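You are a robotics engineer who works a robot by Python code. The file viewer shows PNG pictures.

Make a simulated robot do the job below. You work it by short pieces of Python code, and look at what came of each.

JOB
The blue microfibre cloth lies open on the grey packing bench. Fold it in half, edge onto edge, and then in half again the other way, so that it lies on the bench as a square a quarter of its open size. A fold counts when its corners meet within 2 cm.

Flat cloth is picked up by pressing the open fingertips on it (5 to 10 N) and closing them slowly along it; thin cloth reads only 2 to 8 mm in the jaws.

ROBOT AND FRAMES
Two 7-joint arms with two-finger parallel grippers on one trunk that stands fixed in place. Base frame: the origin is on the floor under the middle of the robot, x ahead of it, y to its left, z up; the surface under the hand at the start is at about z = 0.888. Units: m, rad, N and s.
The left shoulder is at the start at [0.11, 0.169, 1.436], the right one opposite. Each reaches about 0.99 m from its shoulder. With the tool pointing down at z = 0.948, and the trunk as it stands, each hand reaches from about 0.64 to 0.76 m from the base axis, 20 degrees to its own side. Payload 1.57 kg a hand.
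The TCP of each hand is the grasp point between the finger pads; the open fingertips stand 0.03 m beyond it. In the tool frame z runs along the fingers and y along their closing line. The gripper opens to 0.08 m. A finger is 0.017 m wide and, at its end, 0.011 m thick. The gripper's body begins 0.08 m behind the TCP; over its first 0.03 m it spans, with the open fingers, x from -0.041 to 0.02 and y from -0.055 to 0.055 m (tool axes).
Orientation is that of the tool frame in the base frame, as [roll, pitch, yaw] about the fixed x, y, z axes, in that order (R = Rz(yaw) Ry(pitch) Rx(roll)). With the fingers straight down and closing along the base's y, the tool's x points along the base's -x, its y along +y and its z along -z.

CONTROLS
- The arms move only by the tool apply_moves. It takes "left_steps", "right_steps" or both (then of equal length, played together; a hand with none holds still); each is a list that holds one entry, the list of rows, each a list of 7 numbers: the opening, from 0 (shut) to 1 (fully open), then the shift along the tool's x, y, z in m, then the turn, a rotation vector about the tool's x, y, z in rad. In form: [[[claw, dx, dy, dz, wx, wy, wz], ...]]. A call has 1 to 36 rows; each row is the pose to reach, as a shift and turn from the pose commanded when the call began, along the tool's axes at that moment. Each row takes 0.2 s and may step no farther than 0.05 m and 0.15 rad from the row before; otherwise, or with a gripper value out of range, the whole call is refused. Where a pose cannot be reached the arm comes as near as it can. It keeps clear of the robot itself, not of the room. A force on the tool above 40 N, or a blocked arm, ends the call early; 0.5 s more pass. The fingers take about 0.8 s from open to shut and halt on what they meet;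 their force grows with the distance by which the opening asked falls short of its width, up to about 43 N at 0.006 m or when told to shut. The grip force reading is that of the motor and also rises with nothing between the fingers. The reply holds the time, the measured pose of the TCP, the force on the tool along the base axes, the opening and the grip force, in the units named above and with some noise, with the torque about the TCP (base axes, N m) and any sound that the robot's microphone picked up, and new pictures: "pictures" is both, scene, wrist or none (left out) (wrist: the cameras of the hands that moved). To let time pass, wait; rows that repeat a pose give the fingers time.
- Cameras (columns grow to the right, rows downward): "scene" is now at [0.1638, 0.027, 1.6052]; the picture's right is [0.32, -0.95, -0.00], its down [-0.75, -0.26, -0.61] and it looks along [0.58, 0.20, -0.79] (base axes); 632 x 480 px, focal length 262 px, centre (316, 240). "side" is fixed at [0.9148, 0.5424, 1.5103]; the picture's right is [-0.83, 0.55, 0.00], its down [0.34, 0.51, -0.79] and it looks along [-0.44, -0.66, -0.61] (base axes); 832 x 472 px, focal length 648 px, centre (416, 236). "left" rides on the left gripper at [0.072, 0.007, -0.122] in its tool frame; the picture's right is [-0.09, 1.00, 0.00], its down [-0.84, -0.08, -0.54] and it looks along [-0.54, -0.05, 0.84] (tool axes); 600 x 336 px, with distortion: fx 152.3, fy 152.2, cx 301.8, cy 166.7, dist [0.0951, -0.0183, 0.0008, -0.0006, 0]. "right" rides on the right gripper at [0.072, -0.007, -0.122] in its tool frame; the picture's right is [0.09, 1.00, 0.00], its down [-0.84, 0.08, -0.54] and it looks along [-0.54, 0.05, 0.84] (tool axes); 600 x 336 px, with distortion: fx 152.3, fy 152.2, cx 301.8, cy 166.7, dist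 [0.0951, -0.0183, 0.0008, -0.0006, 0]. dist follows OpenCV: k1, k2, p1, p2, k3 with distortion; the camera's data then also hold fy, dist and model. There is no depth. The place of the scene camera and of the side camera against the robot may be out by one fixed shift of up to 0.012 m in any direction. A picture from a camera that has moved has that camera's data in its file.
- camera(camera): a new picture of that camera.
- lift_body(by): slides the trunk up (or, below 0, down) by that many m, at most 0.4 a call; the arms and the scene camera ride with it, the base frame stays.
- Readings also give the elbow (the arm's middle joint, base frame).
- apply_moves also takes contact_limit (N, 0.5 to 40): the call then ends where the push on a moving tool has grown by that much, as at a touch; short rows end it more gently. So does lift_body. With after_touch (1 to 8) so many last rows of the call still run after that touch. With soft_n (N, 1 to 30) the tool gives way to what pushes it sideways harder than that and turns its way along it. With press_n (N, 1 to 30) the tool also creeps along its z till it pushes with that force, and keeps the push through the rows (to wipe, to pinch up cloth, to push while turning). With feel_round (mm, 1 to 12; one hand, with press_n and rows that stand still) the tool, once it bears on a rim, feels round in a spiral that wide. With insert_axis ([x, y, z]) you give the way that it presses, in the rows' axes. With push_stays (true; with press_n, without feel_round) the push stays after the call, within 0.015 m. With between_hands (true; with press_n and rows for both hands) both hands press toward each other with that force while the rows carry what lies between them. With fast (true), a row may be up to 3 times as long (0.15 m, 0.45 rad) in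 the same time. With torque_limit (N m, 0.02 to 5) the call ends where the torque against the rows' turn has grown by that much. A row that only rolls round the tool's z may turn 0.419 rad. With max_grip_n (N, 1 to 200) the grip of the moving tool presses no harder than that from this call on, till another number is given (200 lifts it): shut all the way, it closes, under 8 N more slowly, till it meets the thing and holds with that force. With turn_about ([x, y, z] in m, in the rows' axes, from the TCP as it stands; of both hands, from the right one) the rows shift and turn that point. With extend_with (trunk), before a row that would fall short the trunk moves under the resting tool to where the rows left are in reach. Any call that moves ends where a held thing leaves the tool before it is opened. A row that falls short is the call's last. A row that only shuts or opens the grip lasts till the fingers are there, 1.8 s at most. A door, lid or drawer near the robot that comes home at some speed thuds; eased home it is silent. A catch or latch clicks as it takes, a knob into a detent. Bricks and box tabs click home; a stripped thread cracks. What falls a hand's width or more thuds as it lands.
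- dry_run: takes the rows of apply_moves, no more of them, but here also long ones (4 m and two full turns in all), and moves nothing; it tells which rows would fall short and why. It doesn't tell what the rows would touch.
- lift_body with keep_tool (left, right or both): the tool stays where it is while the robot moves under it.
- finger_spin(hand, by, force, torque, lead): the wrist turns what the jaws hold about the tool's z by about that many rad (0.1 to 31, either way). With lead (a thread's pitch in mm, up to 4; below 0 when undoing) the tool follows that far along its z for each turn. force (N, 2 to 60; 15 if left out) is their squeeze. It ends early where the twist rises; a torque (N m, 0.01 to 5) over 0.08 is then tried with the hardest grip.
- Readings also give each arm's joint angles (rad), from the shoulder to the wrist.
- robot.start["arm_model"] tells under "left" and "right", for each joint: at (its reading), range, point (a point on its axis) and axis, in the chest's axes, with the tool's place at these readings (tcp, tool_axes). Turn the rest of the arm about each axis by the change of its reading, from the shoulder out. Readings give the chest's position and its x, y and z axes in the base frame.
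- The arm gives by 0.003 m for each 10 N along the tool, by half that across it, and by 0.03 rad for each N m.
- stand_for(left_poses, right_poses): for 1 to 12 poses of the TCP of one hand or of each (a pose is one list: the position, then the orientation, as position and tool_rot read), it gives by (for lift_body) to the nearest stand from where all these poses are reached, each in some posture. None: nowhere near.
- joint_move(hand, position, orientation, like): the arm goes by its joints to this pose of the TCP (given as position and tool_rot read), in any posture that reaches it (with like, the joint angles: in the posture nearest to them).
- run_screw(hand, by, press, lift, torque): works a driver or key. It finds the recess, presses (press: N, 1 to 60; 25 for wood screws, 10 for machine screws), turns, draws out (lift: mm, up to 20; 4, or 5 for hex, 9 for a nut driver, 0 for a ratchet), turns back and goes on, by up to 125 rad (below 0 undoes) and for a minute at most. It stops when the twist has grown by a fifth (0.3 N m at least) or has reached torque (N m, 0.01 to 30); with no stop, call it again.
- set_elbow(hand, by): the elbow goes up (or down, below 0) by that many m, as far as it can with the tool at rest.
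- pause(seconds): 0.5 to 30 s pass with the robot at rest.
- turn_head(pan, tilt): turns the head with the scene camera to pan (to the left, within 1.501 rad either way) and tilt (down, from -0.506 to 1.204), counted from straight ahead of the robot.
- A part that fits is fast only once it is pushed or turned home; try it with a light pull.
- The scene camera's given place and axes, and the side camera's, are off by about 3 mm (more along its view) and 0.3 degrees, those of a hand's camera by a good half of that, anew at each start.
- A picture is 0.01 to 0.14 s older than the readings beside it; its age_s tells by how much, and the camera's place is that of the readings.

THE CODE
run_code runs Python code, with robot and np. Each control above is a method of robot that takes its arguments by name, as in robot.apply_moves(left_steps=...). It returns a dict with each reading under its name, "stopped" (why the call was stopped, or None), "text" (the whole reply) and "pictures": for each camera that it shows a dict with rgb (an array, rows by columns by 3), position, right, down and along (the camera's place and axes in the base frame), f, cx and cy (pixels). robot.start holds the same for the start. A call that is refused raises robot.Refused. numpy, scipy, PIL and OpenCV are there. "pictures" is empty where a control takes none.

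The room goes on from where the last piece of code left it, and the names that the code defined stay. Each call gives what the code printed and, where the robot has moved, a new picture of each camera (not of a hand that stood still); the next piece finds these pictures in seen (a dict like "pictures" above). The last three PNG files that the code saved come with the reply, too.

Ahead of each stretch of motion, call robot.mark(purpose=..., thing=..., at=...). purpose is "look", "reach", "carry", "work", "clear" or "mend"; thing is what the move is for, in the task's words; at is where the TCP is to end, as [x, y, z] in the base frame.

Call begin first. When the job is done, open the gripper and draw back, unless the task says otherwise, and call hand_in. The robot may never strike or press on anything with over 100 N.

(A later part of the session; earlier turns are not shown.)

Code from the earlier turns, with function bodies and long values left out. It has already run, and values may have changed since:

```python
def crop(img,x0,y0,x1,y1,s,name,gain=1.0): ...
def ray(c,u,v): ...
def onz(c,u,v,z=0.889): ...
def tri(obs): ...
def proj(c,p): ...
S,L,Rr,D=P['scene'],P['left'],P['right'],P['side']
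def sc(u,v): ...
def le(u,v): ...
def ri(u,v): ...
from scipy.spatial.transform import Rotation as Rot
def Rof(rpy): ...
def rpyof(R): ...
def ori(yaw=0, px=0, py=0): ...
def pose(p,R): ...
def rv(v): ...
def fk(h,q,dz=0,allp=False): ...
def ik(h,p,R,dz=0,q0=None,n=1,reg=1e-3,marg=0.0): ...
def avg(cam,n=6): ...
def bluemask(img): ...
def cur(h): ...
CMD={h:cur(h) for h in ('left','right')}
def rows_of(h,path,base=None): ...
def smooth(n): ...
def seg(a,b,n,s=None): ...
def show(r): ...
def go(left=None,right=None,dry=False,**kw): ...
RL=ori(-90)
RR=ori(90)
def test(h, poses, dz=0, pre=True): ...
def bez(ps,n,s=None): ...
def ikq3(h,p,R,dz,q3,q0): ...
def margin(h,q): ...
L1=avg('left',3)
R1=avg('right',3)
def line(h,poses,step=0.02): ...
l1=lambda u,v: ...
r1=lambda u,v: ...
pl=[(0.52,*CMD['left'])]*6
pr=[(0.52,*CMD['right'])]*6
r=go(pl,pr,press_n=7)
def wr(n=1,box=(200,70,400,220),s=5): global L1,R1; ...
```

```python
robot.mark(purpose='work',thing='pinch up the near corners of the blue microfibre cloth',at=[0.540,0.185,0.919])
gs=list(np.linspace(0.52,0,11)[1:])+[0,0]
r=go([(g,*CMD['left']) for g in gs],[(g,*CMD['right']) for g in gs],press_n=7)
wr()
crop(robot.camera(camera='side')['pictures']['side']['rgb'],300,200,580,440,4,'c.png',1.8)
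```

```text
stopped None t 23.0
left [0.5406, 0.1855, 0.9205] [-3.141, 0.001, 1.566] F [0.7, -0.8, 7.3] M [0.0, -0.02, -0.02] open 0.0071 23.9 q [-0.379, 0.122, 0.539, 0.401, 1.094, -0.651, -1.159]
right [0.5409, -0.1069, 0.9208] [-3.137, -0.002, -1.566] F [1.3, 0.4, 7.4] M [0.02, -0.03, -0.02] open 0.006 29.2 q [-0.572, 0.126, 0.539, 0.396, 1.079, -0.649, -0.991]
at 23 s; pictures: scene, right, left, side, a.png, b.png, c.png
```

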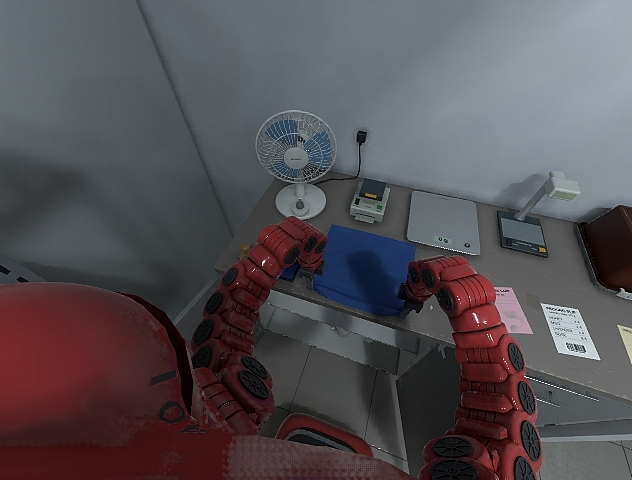

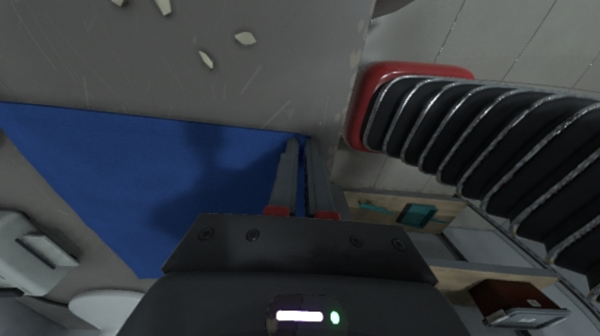

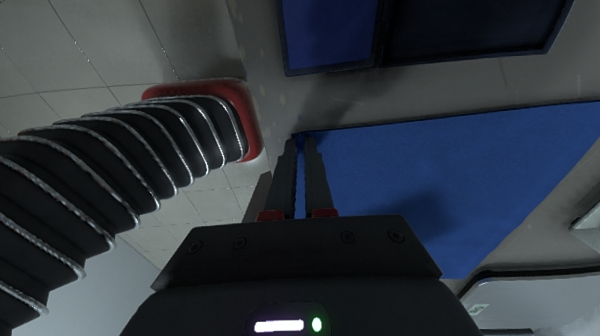

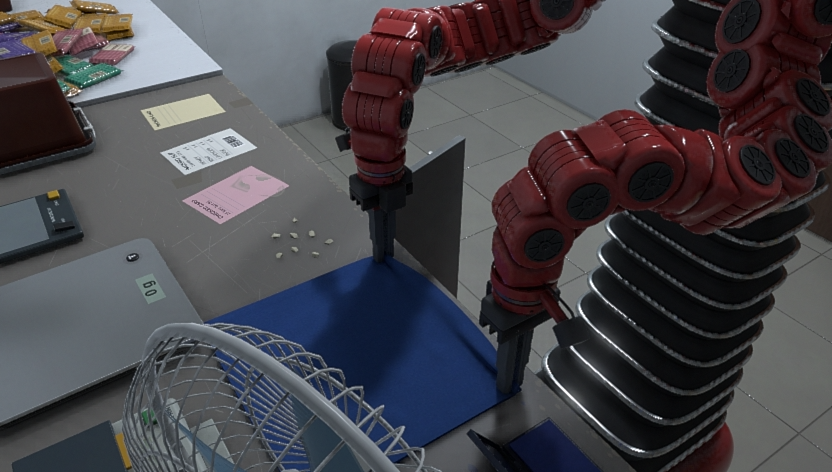

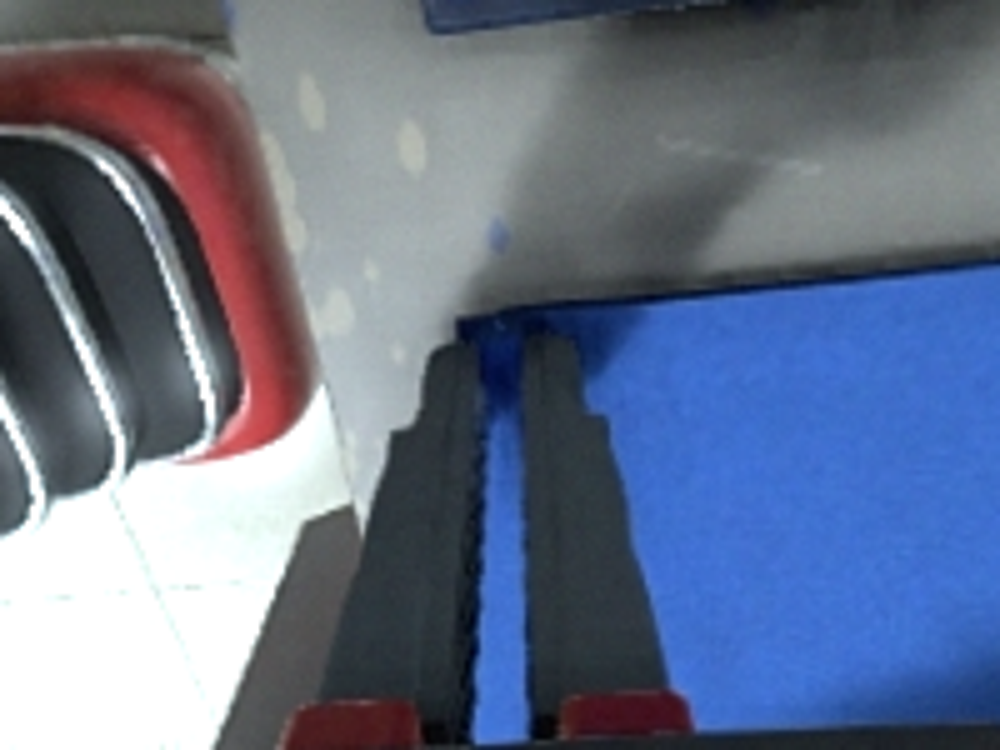

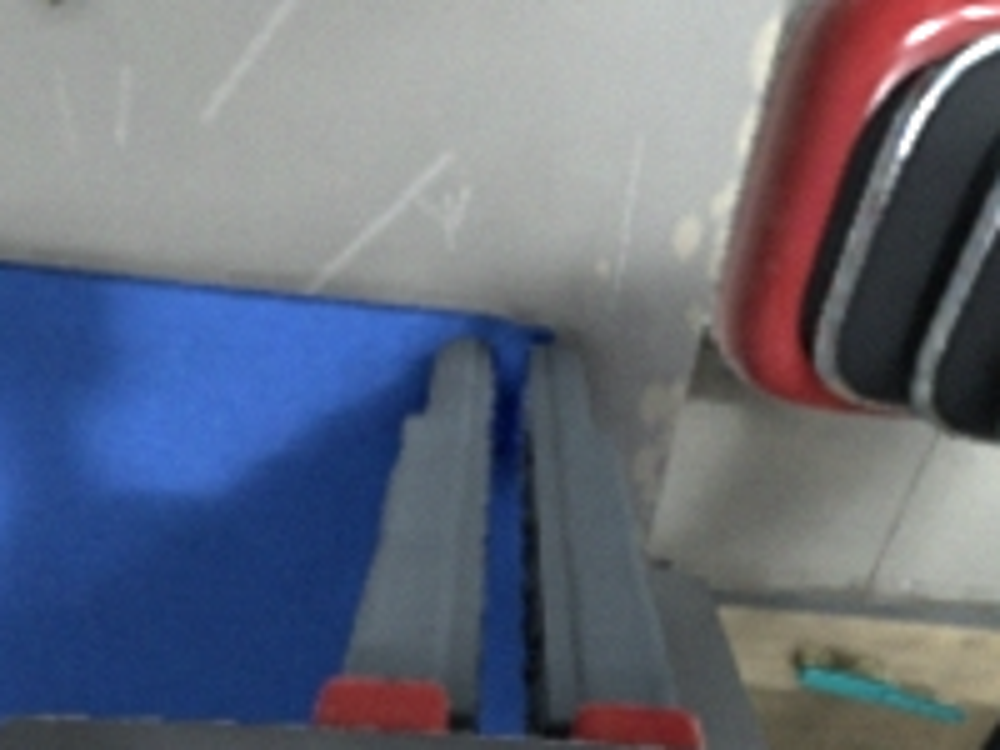

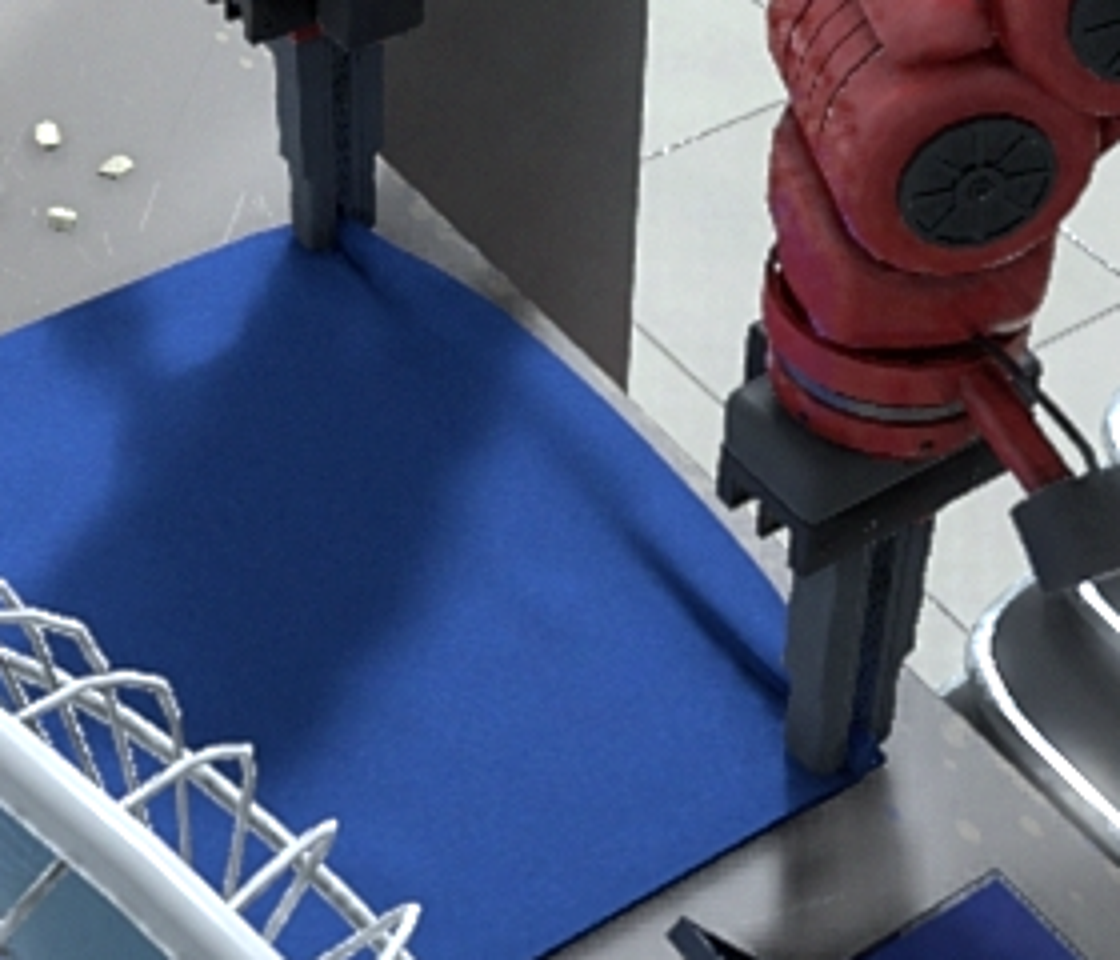

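```python
CMD['left']=(np.array([0.5405,0.185,0.9185]),RL);CMD['right']=(np.array([0.5412,-0.107,0.9187]),RR)
def tipP(g,tip,R): return (g,np.array(tip,float)-0.03*R[:,2],R)
def lift_path(y,yaw,n=14):
    s=smooth(n);ps=bez([[0.5408,y,0.8886],[0.538,y,0.96],[0.52,y,1.045]],n)
    return [tipP(0,p,ori(yaw,24*t)) for p,t in zip(ps,s)]
pl=lift_path(0.185,-90);pr=lift_path(-0.107,90)
r=go(pl,pr,dry=True)
if 'short' not in r['text']:
    robot.mark(purpose='work',thing='fold the blue microfibre cloth: lift its near edge',at=[float(x) for x in pl[-1][1]])
    r=go(pl,pr);wr(box=(100,0,600,260),s=2)
```

```text
left hand would fall short: row 13, 14 (row 13: joint 3, 4 at its end (1 is at the shoulder); short by 0.013 m and 0.035 rad; no clear posture reaches the last pose from here; it does with the tool turned by [0.175, 0.192, 0.07] rad about the base axes; with extend_with the robot looks for a place from which the rows are in reach)
right hand would fall short: row 13, 14 (row 13: joint 3, 4 at its end (1 is at the shoulder); short by 0.01 m and 0.035 rad; the last pose is in reach with the trunk moved by -0.1 m; with extend_with the robot looks for a place from which the rows are in reach)
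at 23 s; pictures: scene, side
```

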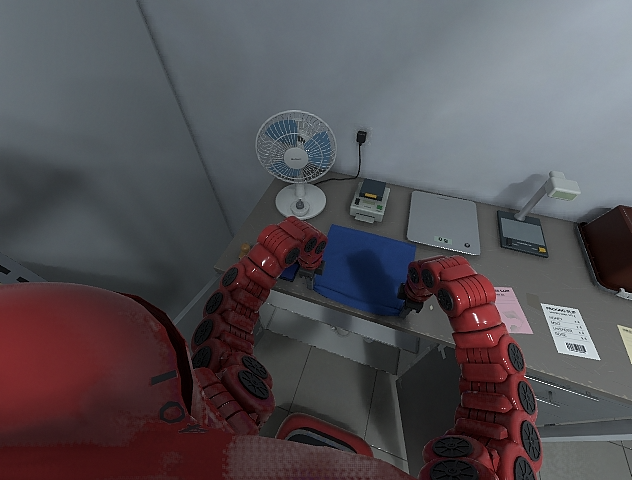

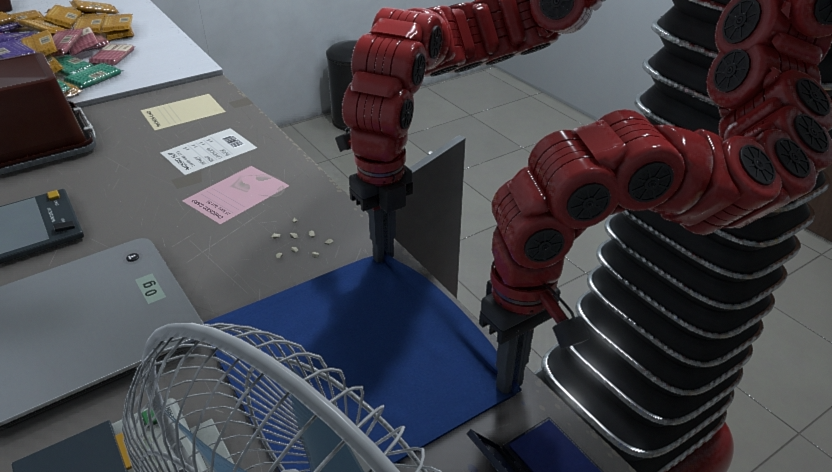

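```python
def lift_path(y,yaw,xt,zt,ln,n=14):
    s=smooth(n);ps=bez([[0.5408,y,0.8886],[0.535,y,0.97],[xt,y,zt]],n)
    return [tipP(0,p,ori(yaw,ln*t)) for p,t in zip(ps,s)]
def lay_path(y,yaw,xt,zt,ln,xe,ze,le_,n=14):
    s=smooth(n);ps=bez([[xt,y,zt],[(xt+xe)/2+0.005,y,(zt+ze)/2-0.005],[xe,y,ze]],n)
    return [tipP(0,p,ori(yaw,ln+(le_-ln)*t)) for p,t in zip(ps,s)]
for xt,zt,ln in ((0.535,1.045,18),(0.54,1.055,20),(0.55,1.065,22),(0.53,1.035,16)):
    print(xt,zt,ln)
    for xe,le_ in ((0.675,0),):
        r=go(lift_path(.185,-90,xt,zt,ln)+lay_path(.185,-90,xt,zt,ln,xe,0.9,le_),lift_path(-.107,90,xt,zt,ln)+lay_path(-.107,90,xt,zt,ln,xe,0.9,le_),dry=True)
```

```text
0.535 1.045 18
every row is in reach
0.54 1.055 20
every row is in reach
0.55 1.065 22
every row is in reach
0.53 1.035 16
every row is in reach
at 23 s; pictures: scene, side
```

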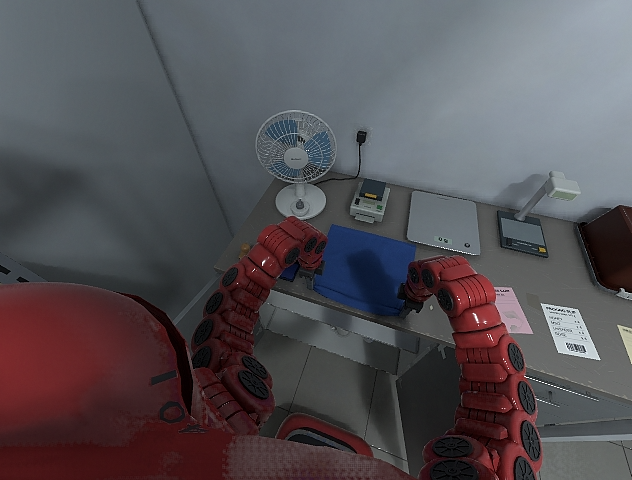

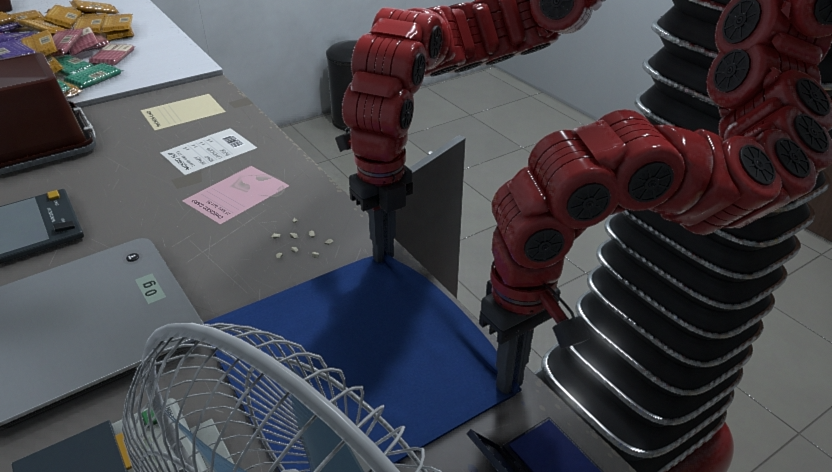

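```python
pl=lift_path(.185,-90,0.54,1.058,20);pr=lift_path(-.107,90,0.54,1.058,20)
robot.mark(purpose='work',thing='fold the blue microfibre cloth: lift its near edge',at=[float(x) for x in pl[-1][1]])
r=go(pl,pr);wr(box=(0,0,600,260),s=2)
```

```text
stopped None t 26.4
left [0.5299, 0.1859, 1.0854] [2.793, -0.005, 1.569] F [-0.6, -0.2, -0.1] M [0.0, -0.02, -0.01] open 0.0068 22.1 q [0.14, 0.204, 0.541, 0.62, 1.513, -0.693, -0.74]
right [0.5299, -0.1069, 1.0864] [-2.795, -0.003, -1.573] F [-0.1, 0.2, 0.5] M [0.0, 0.01, -0.02] open 0.0058 27.8 q [-0.122, 0.208, 0.588, 0.614, 1.515, -0.695, -0.534]
at 27 s; pictures: scene, right, left, side, a.png, b.png
```

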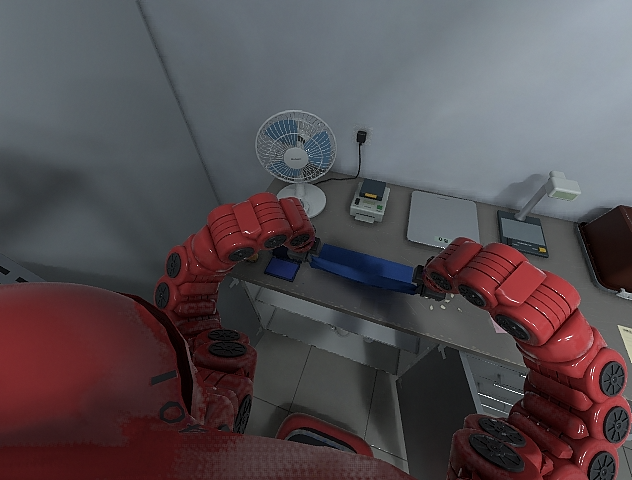

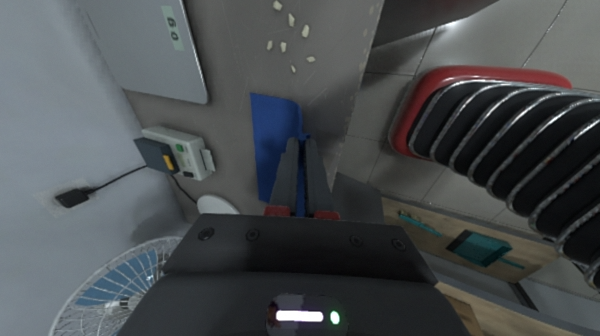

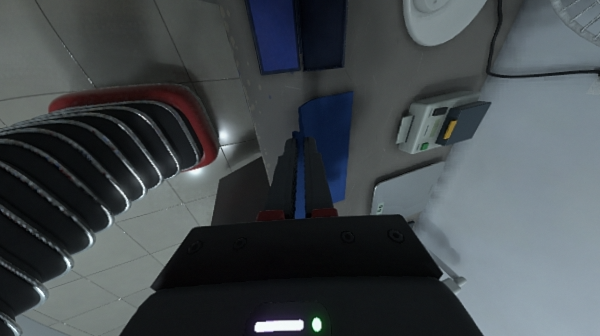

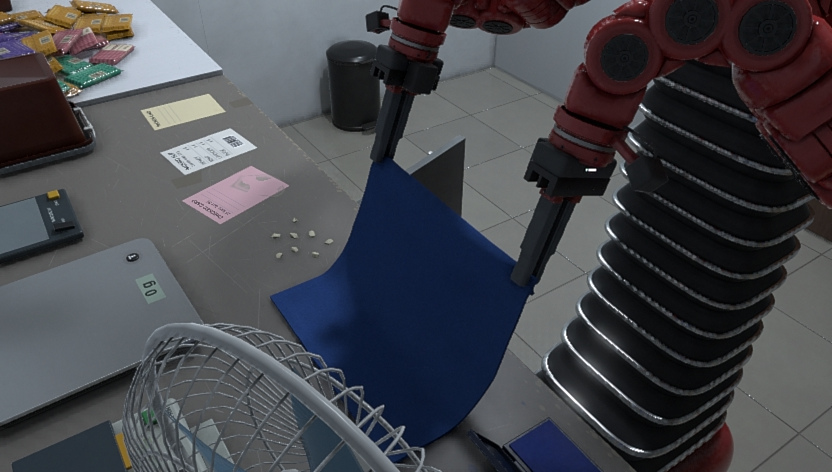

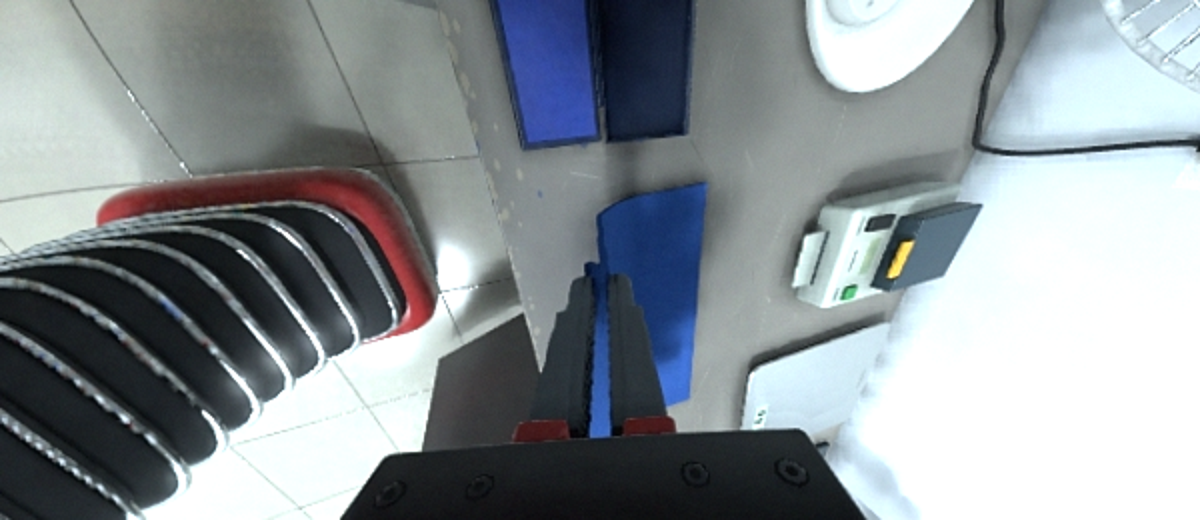

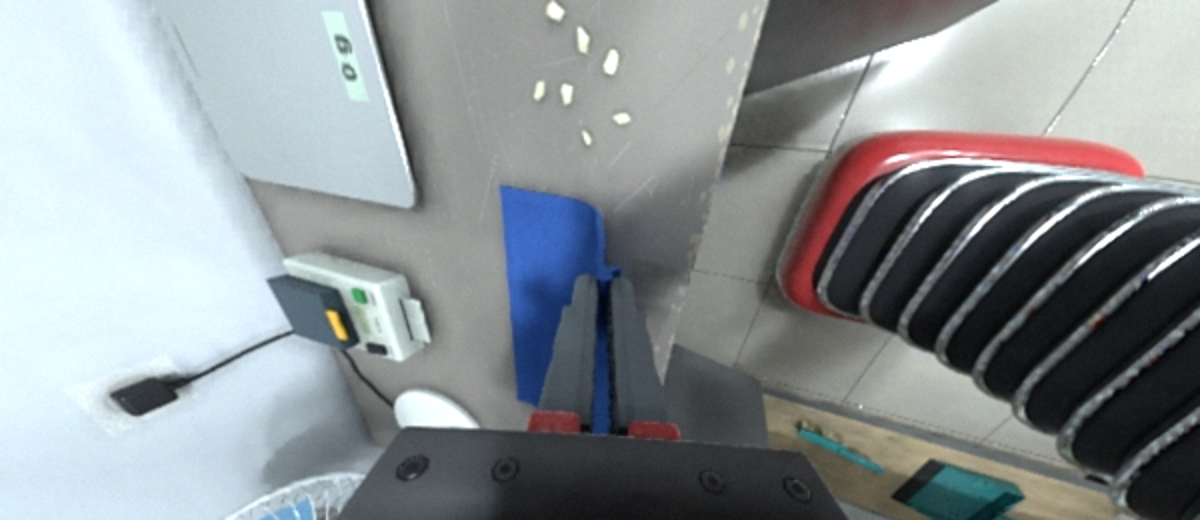

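```python
print('FL',onz(L1,707/2-.5,182/2-.5,.891),onz(R1,518/2-.5,400/2-.5,.891))
print('FR',onz(R1,500/2-.5,185/2-.5,.891),onz(L1,689/2-.5,400/2-.5,.891),onz(D,271,297,.891))
D1=avg('side',3)
crop(D1['rgb'],250,120,580,470,3,'a.png',2.2)
crop(D1['rgb'],480,240,570,330,10,'b.png',2.5)
crop(D1['rgb'],345,125,435,215,10,'c.png',2.5)
```

```text
FL [0.7198 0.2052 0.891 ] [0.7232 0.1976 0.891 ]
FR [ 0.7218 -0.1237  0.891 ] [ 0.7185 -0.1189  0.891 ] [ 0.7164 -0.1257  0.891 ]
at 27 s; pictures: a.png, b.png, c.png
```

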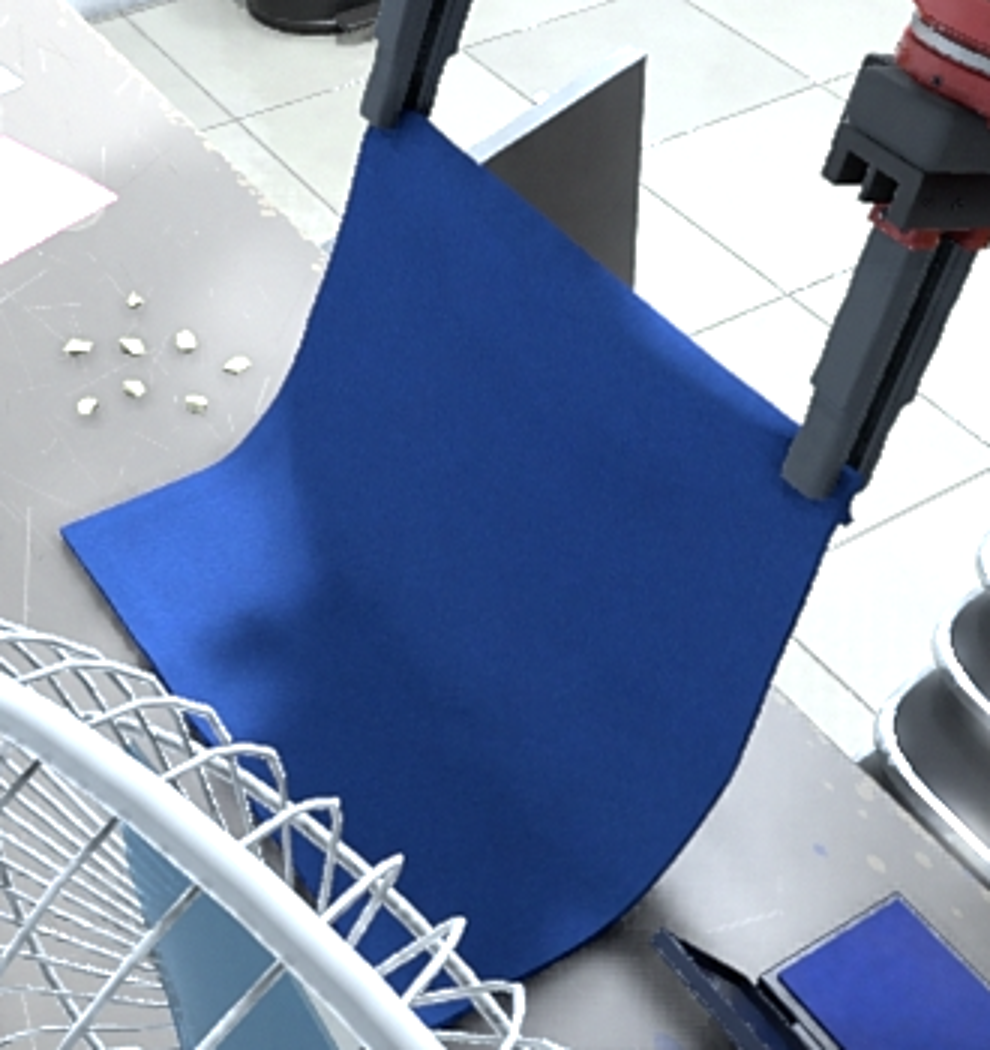

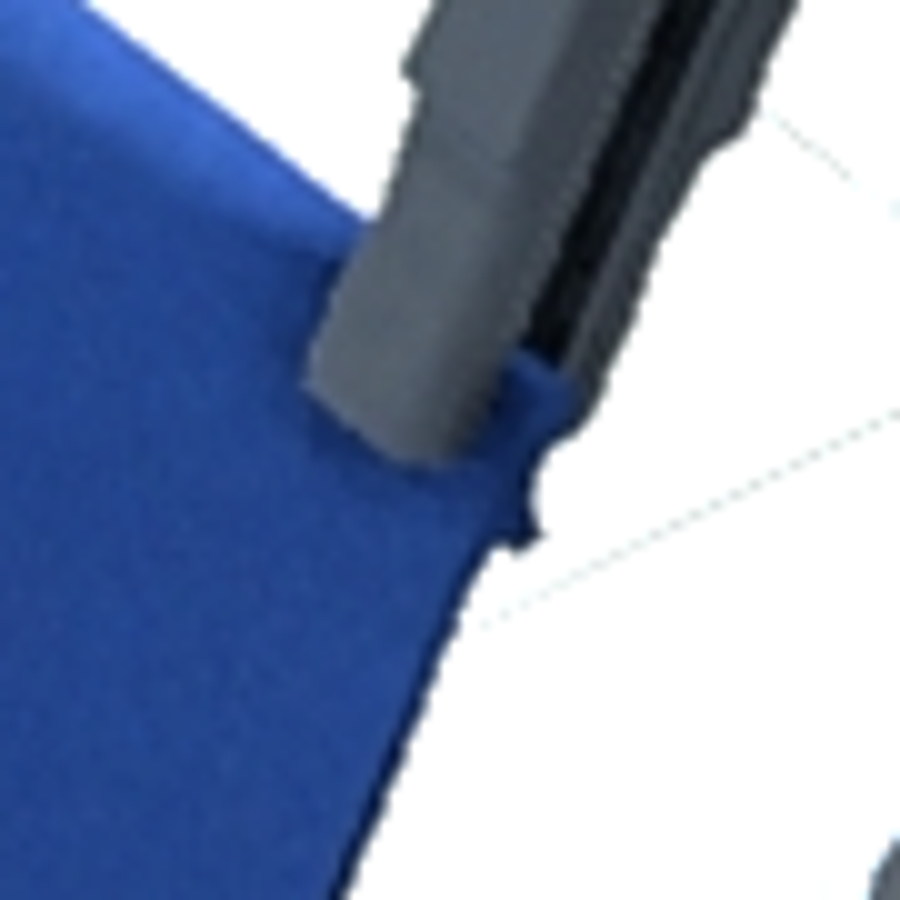

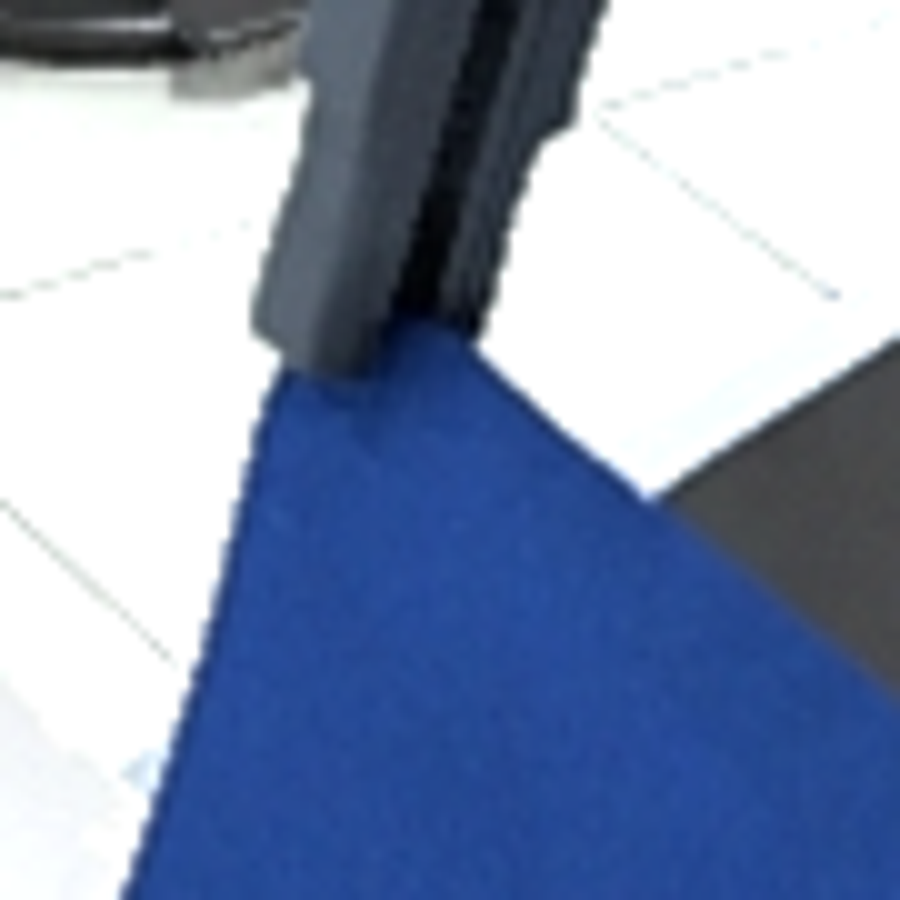

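```python
def lay1(y0,y1,yaw,n=16):
    s=smooth(n);ps=bez([[0.54,y0,1.058],[0.565,y0,0.995],[0.635,y1,0.94],[0.681,y1,0.902]],n)
    return [tipP(0,p,ori(yaw,20*(1-t))) for p,t in zip(ps,s)]
pl=lay1(.185,.1865,-90);pr=lay1(-.107,-.1065,90)
r=go(pl,pr,dry=True)
if 'short' not in r['text']:
    robot.mark(purpose='work',thing='fold the blue microfibre cloth: near edge onto far edge',at=[float(x) for x in pl[-1][1]])
    r=go(pl,pr);wr(box=(150,60,450,220),s=4)
    D1=avg('side',2);crop(D1['rgb'],230,220,520,472,4,'c.png',2.2)
```

```text
every row is in reach
stopped None t 30.7
left [0.6813, 0.1861, 0.9313] [-3.137, 0.0, 1.574] F [0.9, 0.2, 1.6] M [-0.03, 0.01, 0.04] open 0.0068 22.3 q [-0.466, 0.4, 0.33, 0.077, 0.222, -0.525, -1.726]
right [0.6808, -0.1062, 0.9309] [3.139, -0.001, -1.571] F [-0.7, 0.3, 0.9] M [0.0, 0.0, 0.0] open 0.0058 27.7 q [-0.586, 0.407, 0.318, 0.068, 0.204, -0.518, -1.59]
at 31 s; pictures: scene, right, left, side, a.png, b.png, c.png
```

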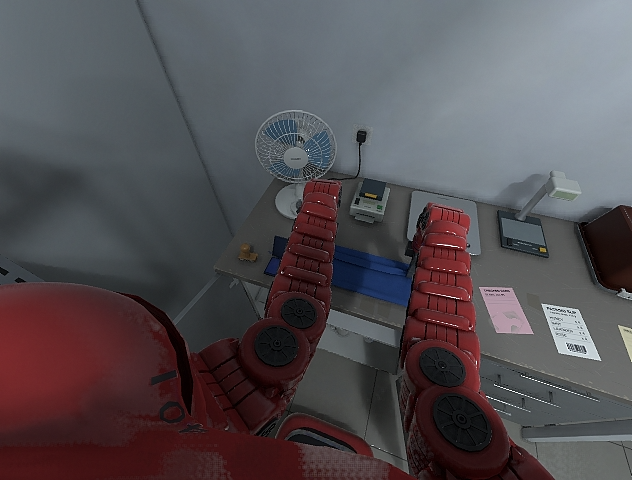

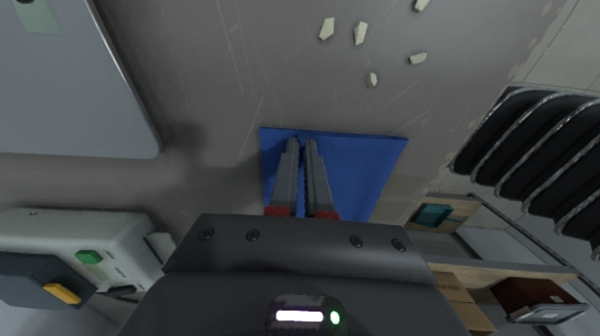

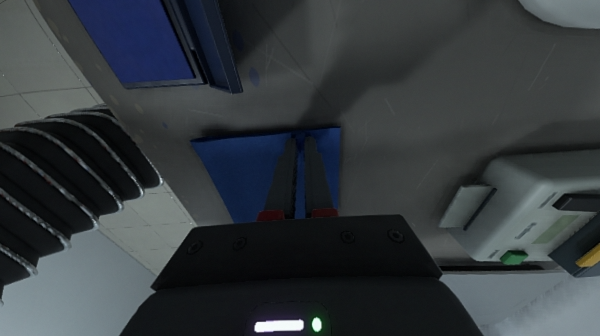

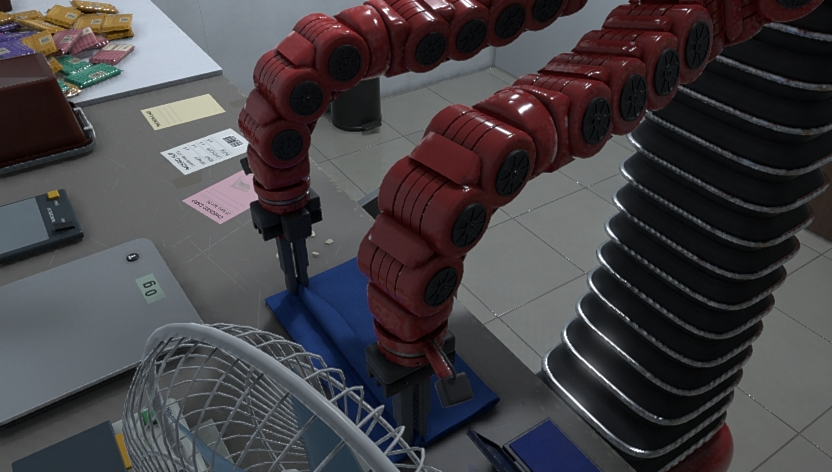

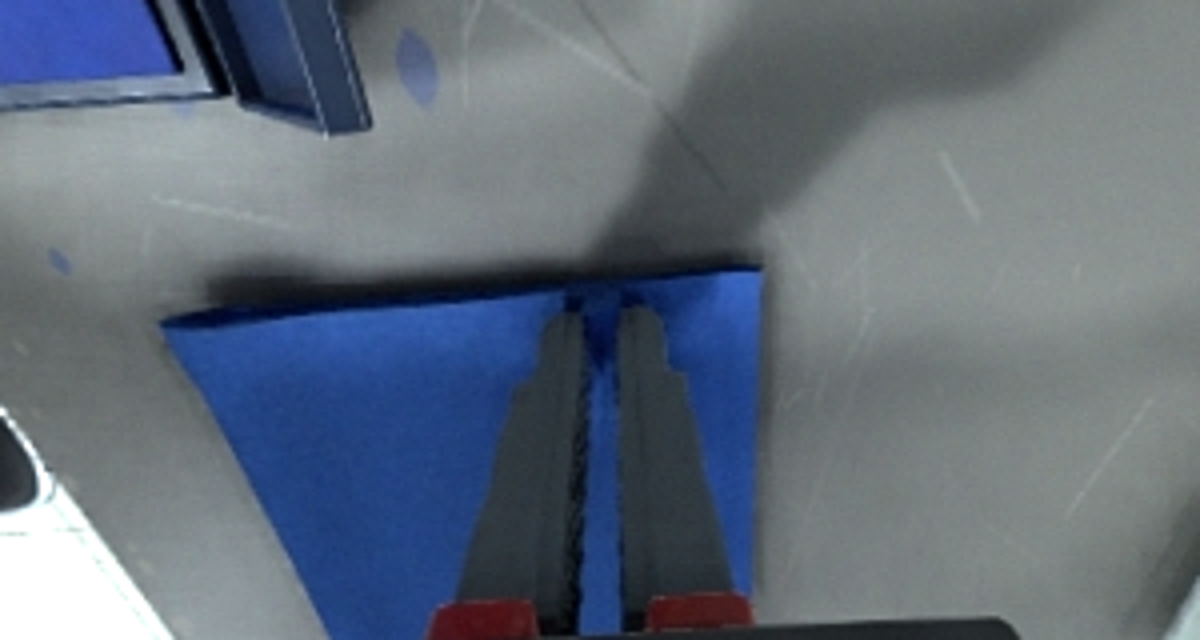

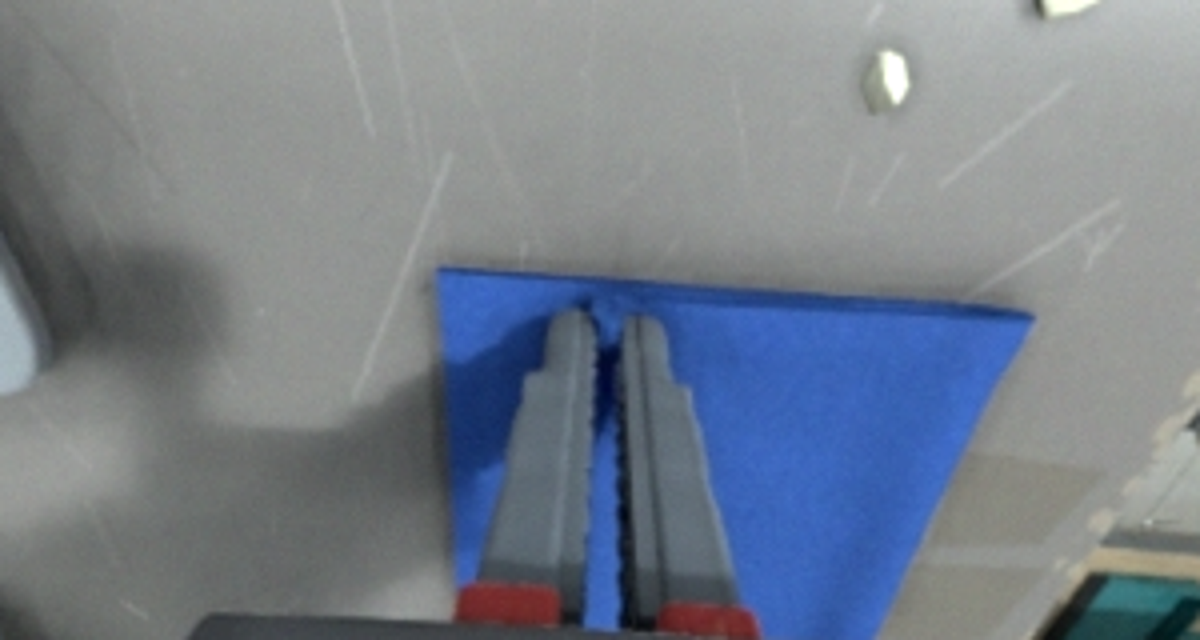

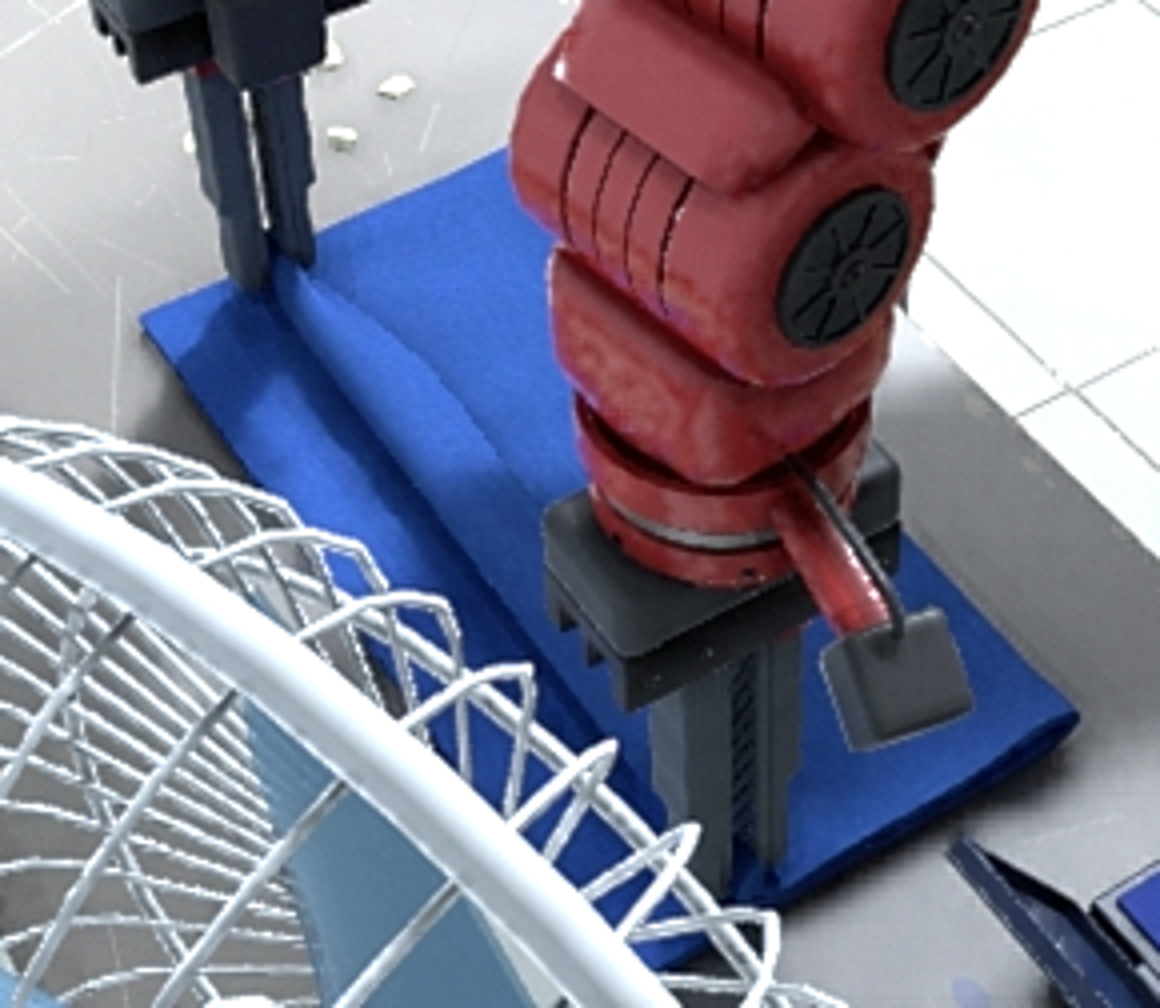

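```python
lw=lambda u,v:(L1,150+u/4-.5,60+v/4-.5)
rw=lambda u,v:(R1,150+u/4-.5,60+v/4-.5)
print('FL',onz(*lw(762,268),z=.891),'fold L',onz(*lw(161,323),z=.898), tri([lw(161,323),(D1,230+1080/4-.5,220+716/4-.5)]))
print('FR',onz(*rw(438,268),z=.891),'fold R',onz(*rw(1036,315),z=.896))
S1=avg('scene',3);crop(S1['rgb'],300,220,440,320,8,'a.png',2.2)
L1=avg('left',4);R1=avg('right',4)
crop(L1['rgb'],270,115,350,165,14,'b.png',3);crop(R1['rgb'],255,115,335,165,14,'c.png',2.5)
```

```text
FL [0.7244 0.202  0.891 ] fold L [0.5633 0.2021 0.898 ] (array([0.5861, 0.2116, 0.9299]), [0.0025, 0.0025])
FR [ 0.73   -0.1223  0.891 ] fold R [ 0.5705 -0.1248  0.896 ]
at 31 s; pictures: a.png, b.png, c.png
```

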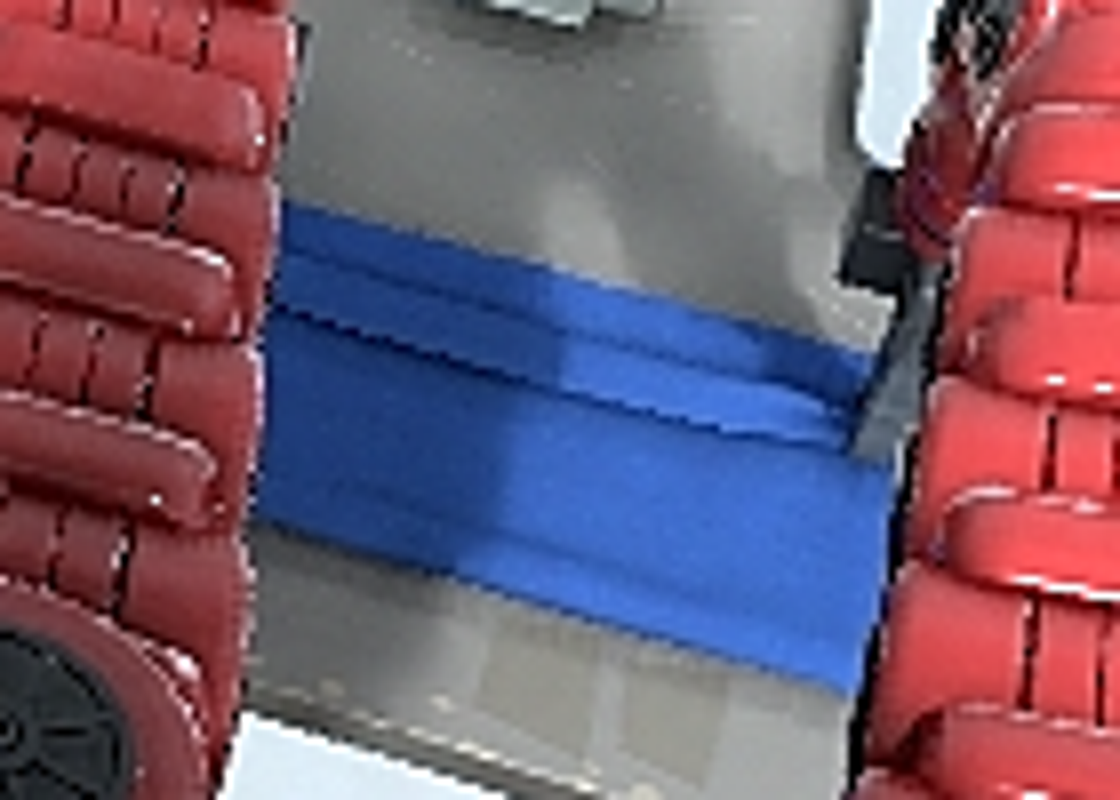

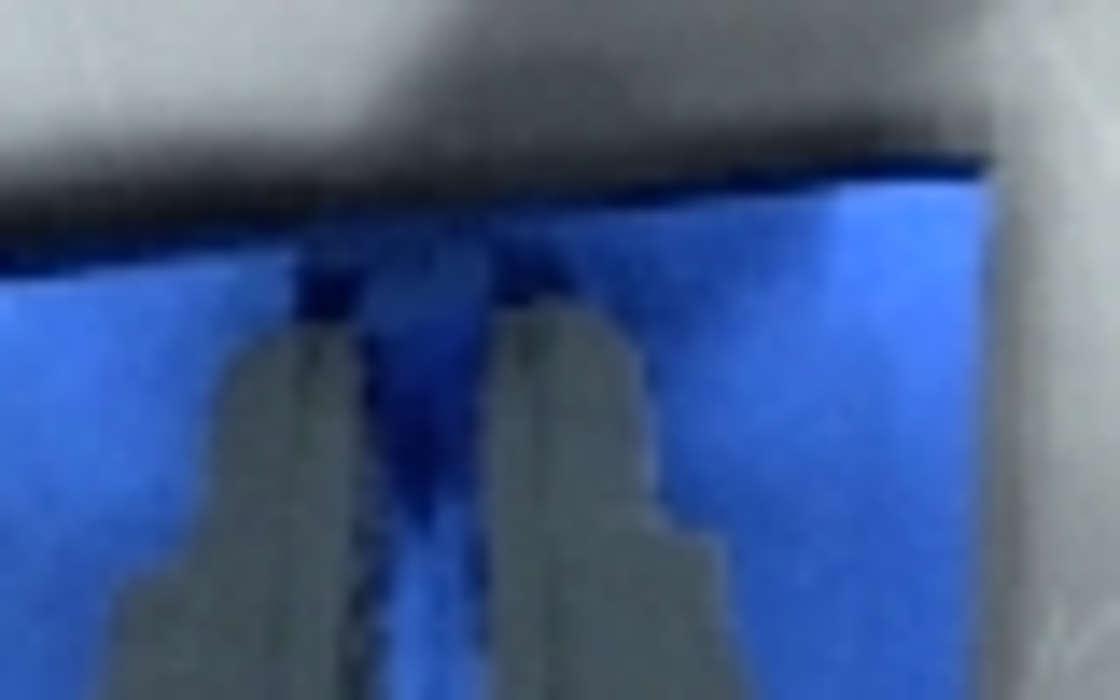

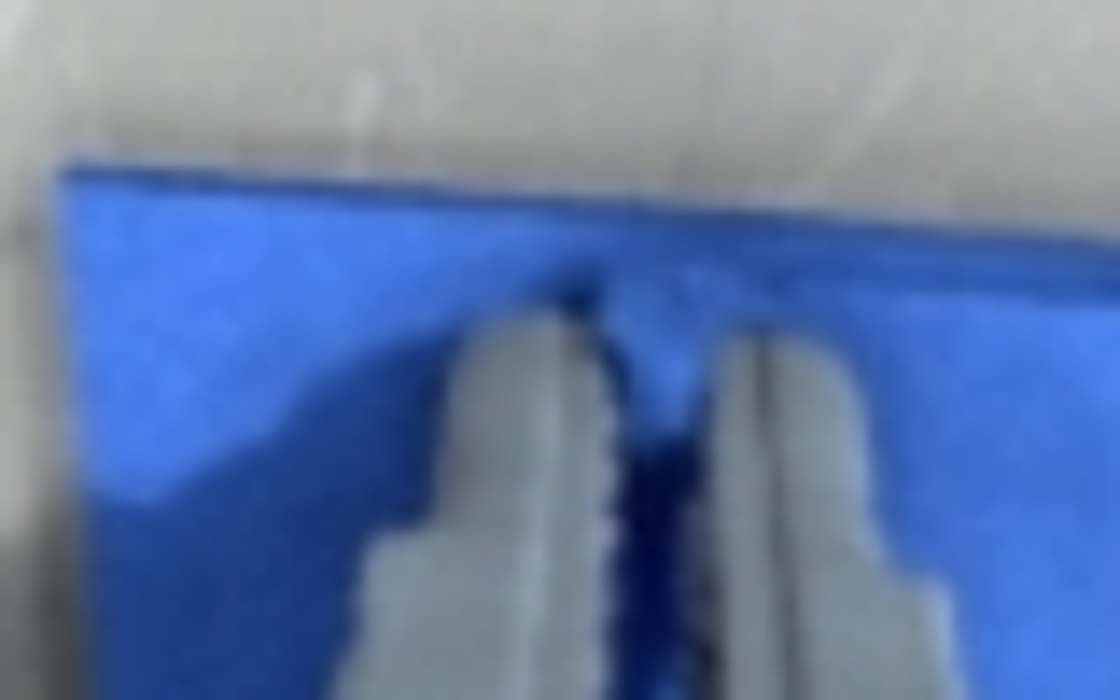

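```python
robot.mark(purpose='clear',thing='let go of the folded edge of the blue microfibre cloth',at=[0.667,0.1865,0.935])
def rel(h,n=4):
    p,R=CMD[h];return [(0.08+0.47*t,p+np.array([-0.015*t,0,0.003*t]),R) for t in np.arange(1,n+1)/n]
r=go(rel('left'),rel('right'));wr(box=(150,60,450,220),s=4)
D1=avg('side',2);crop(D1['rgb'],230,220,520,472,4,'c.png',2.2)
```

```text
stopped None t 32.1
left [0.6676, 0.1855, 0.934] [-3.138, -0.003, 1.572] F [0.5, 1.0, -0.2] M [-0.04, 0.02, 0.01] open 0.0444 0.0 q [-0.595, 0.367, 0.419, 0.105, 0.342, -0.552, -1.726]
right [0.6668, -0.1077, 0.9347] [3.14, -0.007, -1.572] F [0.3, -0.3, -0.1] M [-0.02, 0.02, -0.02] open 0.0432 0.1 q [-0.719, 0.375, 0.407, 0.098, 0.314, -0.546, -1.59]
at 32 s; pictures: scene, right, left, side, a.png, b.png, c.png
```

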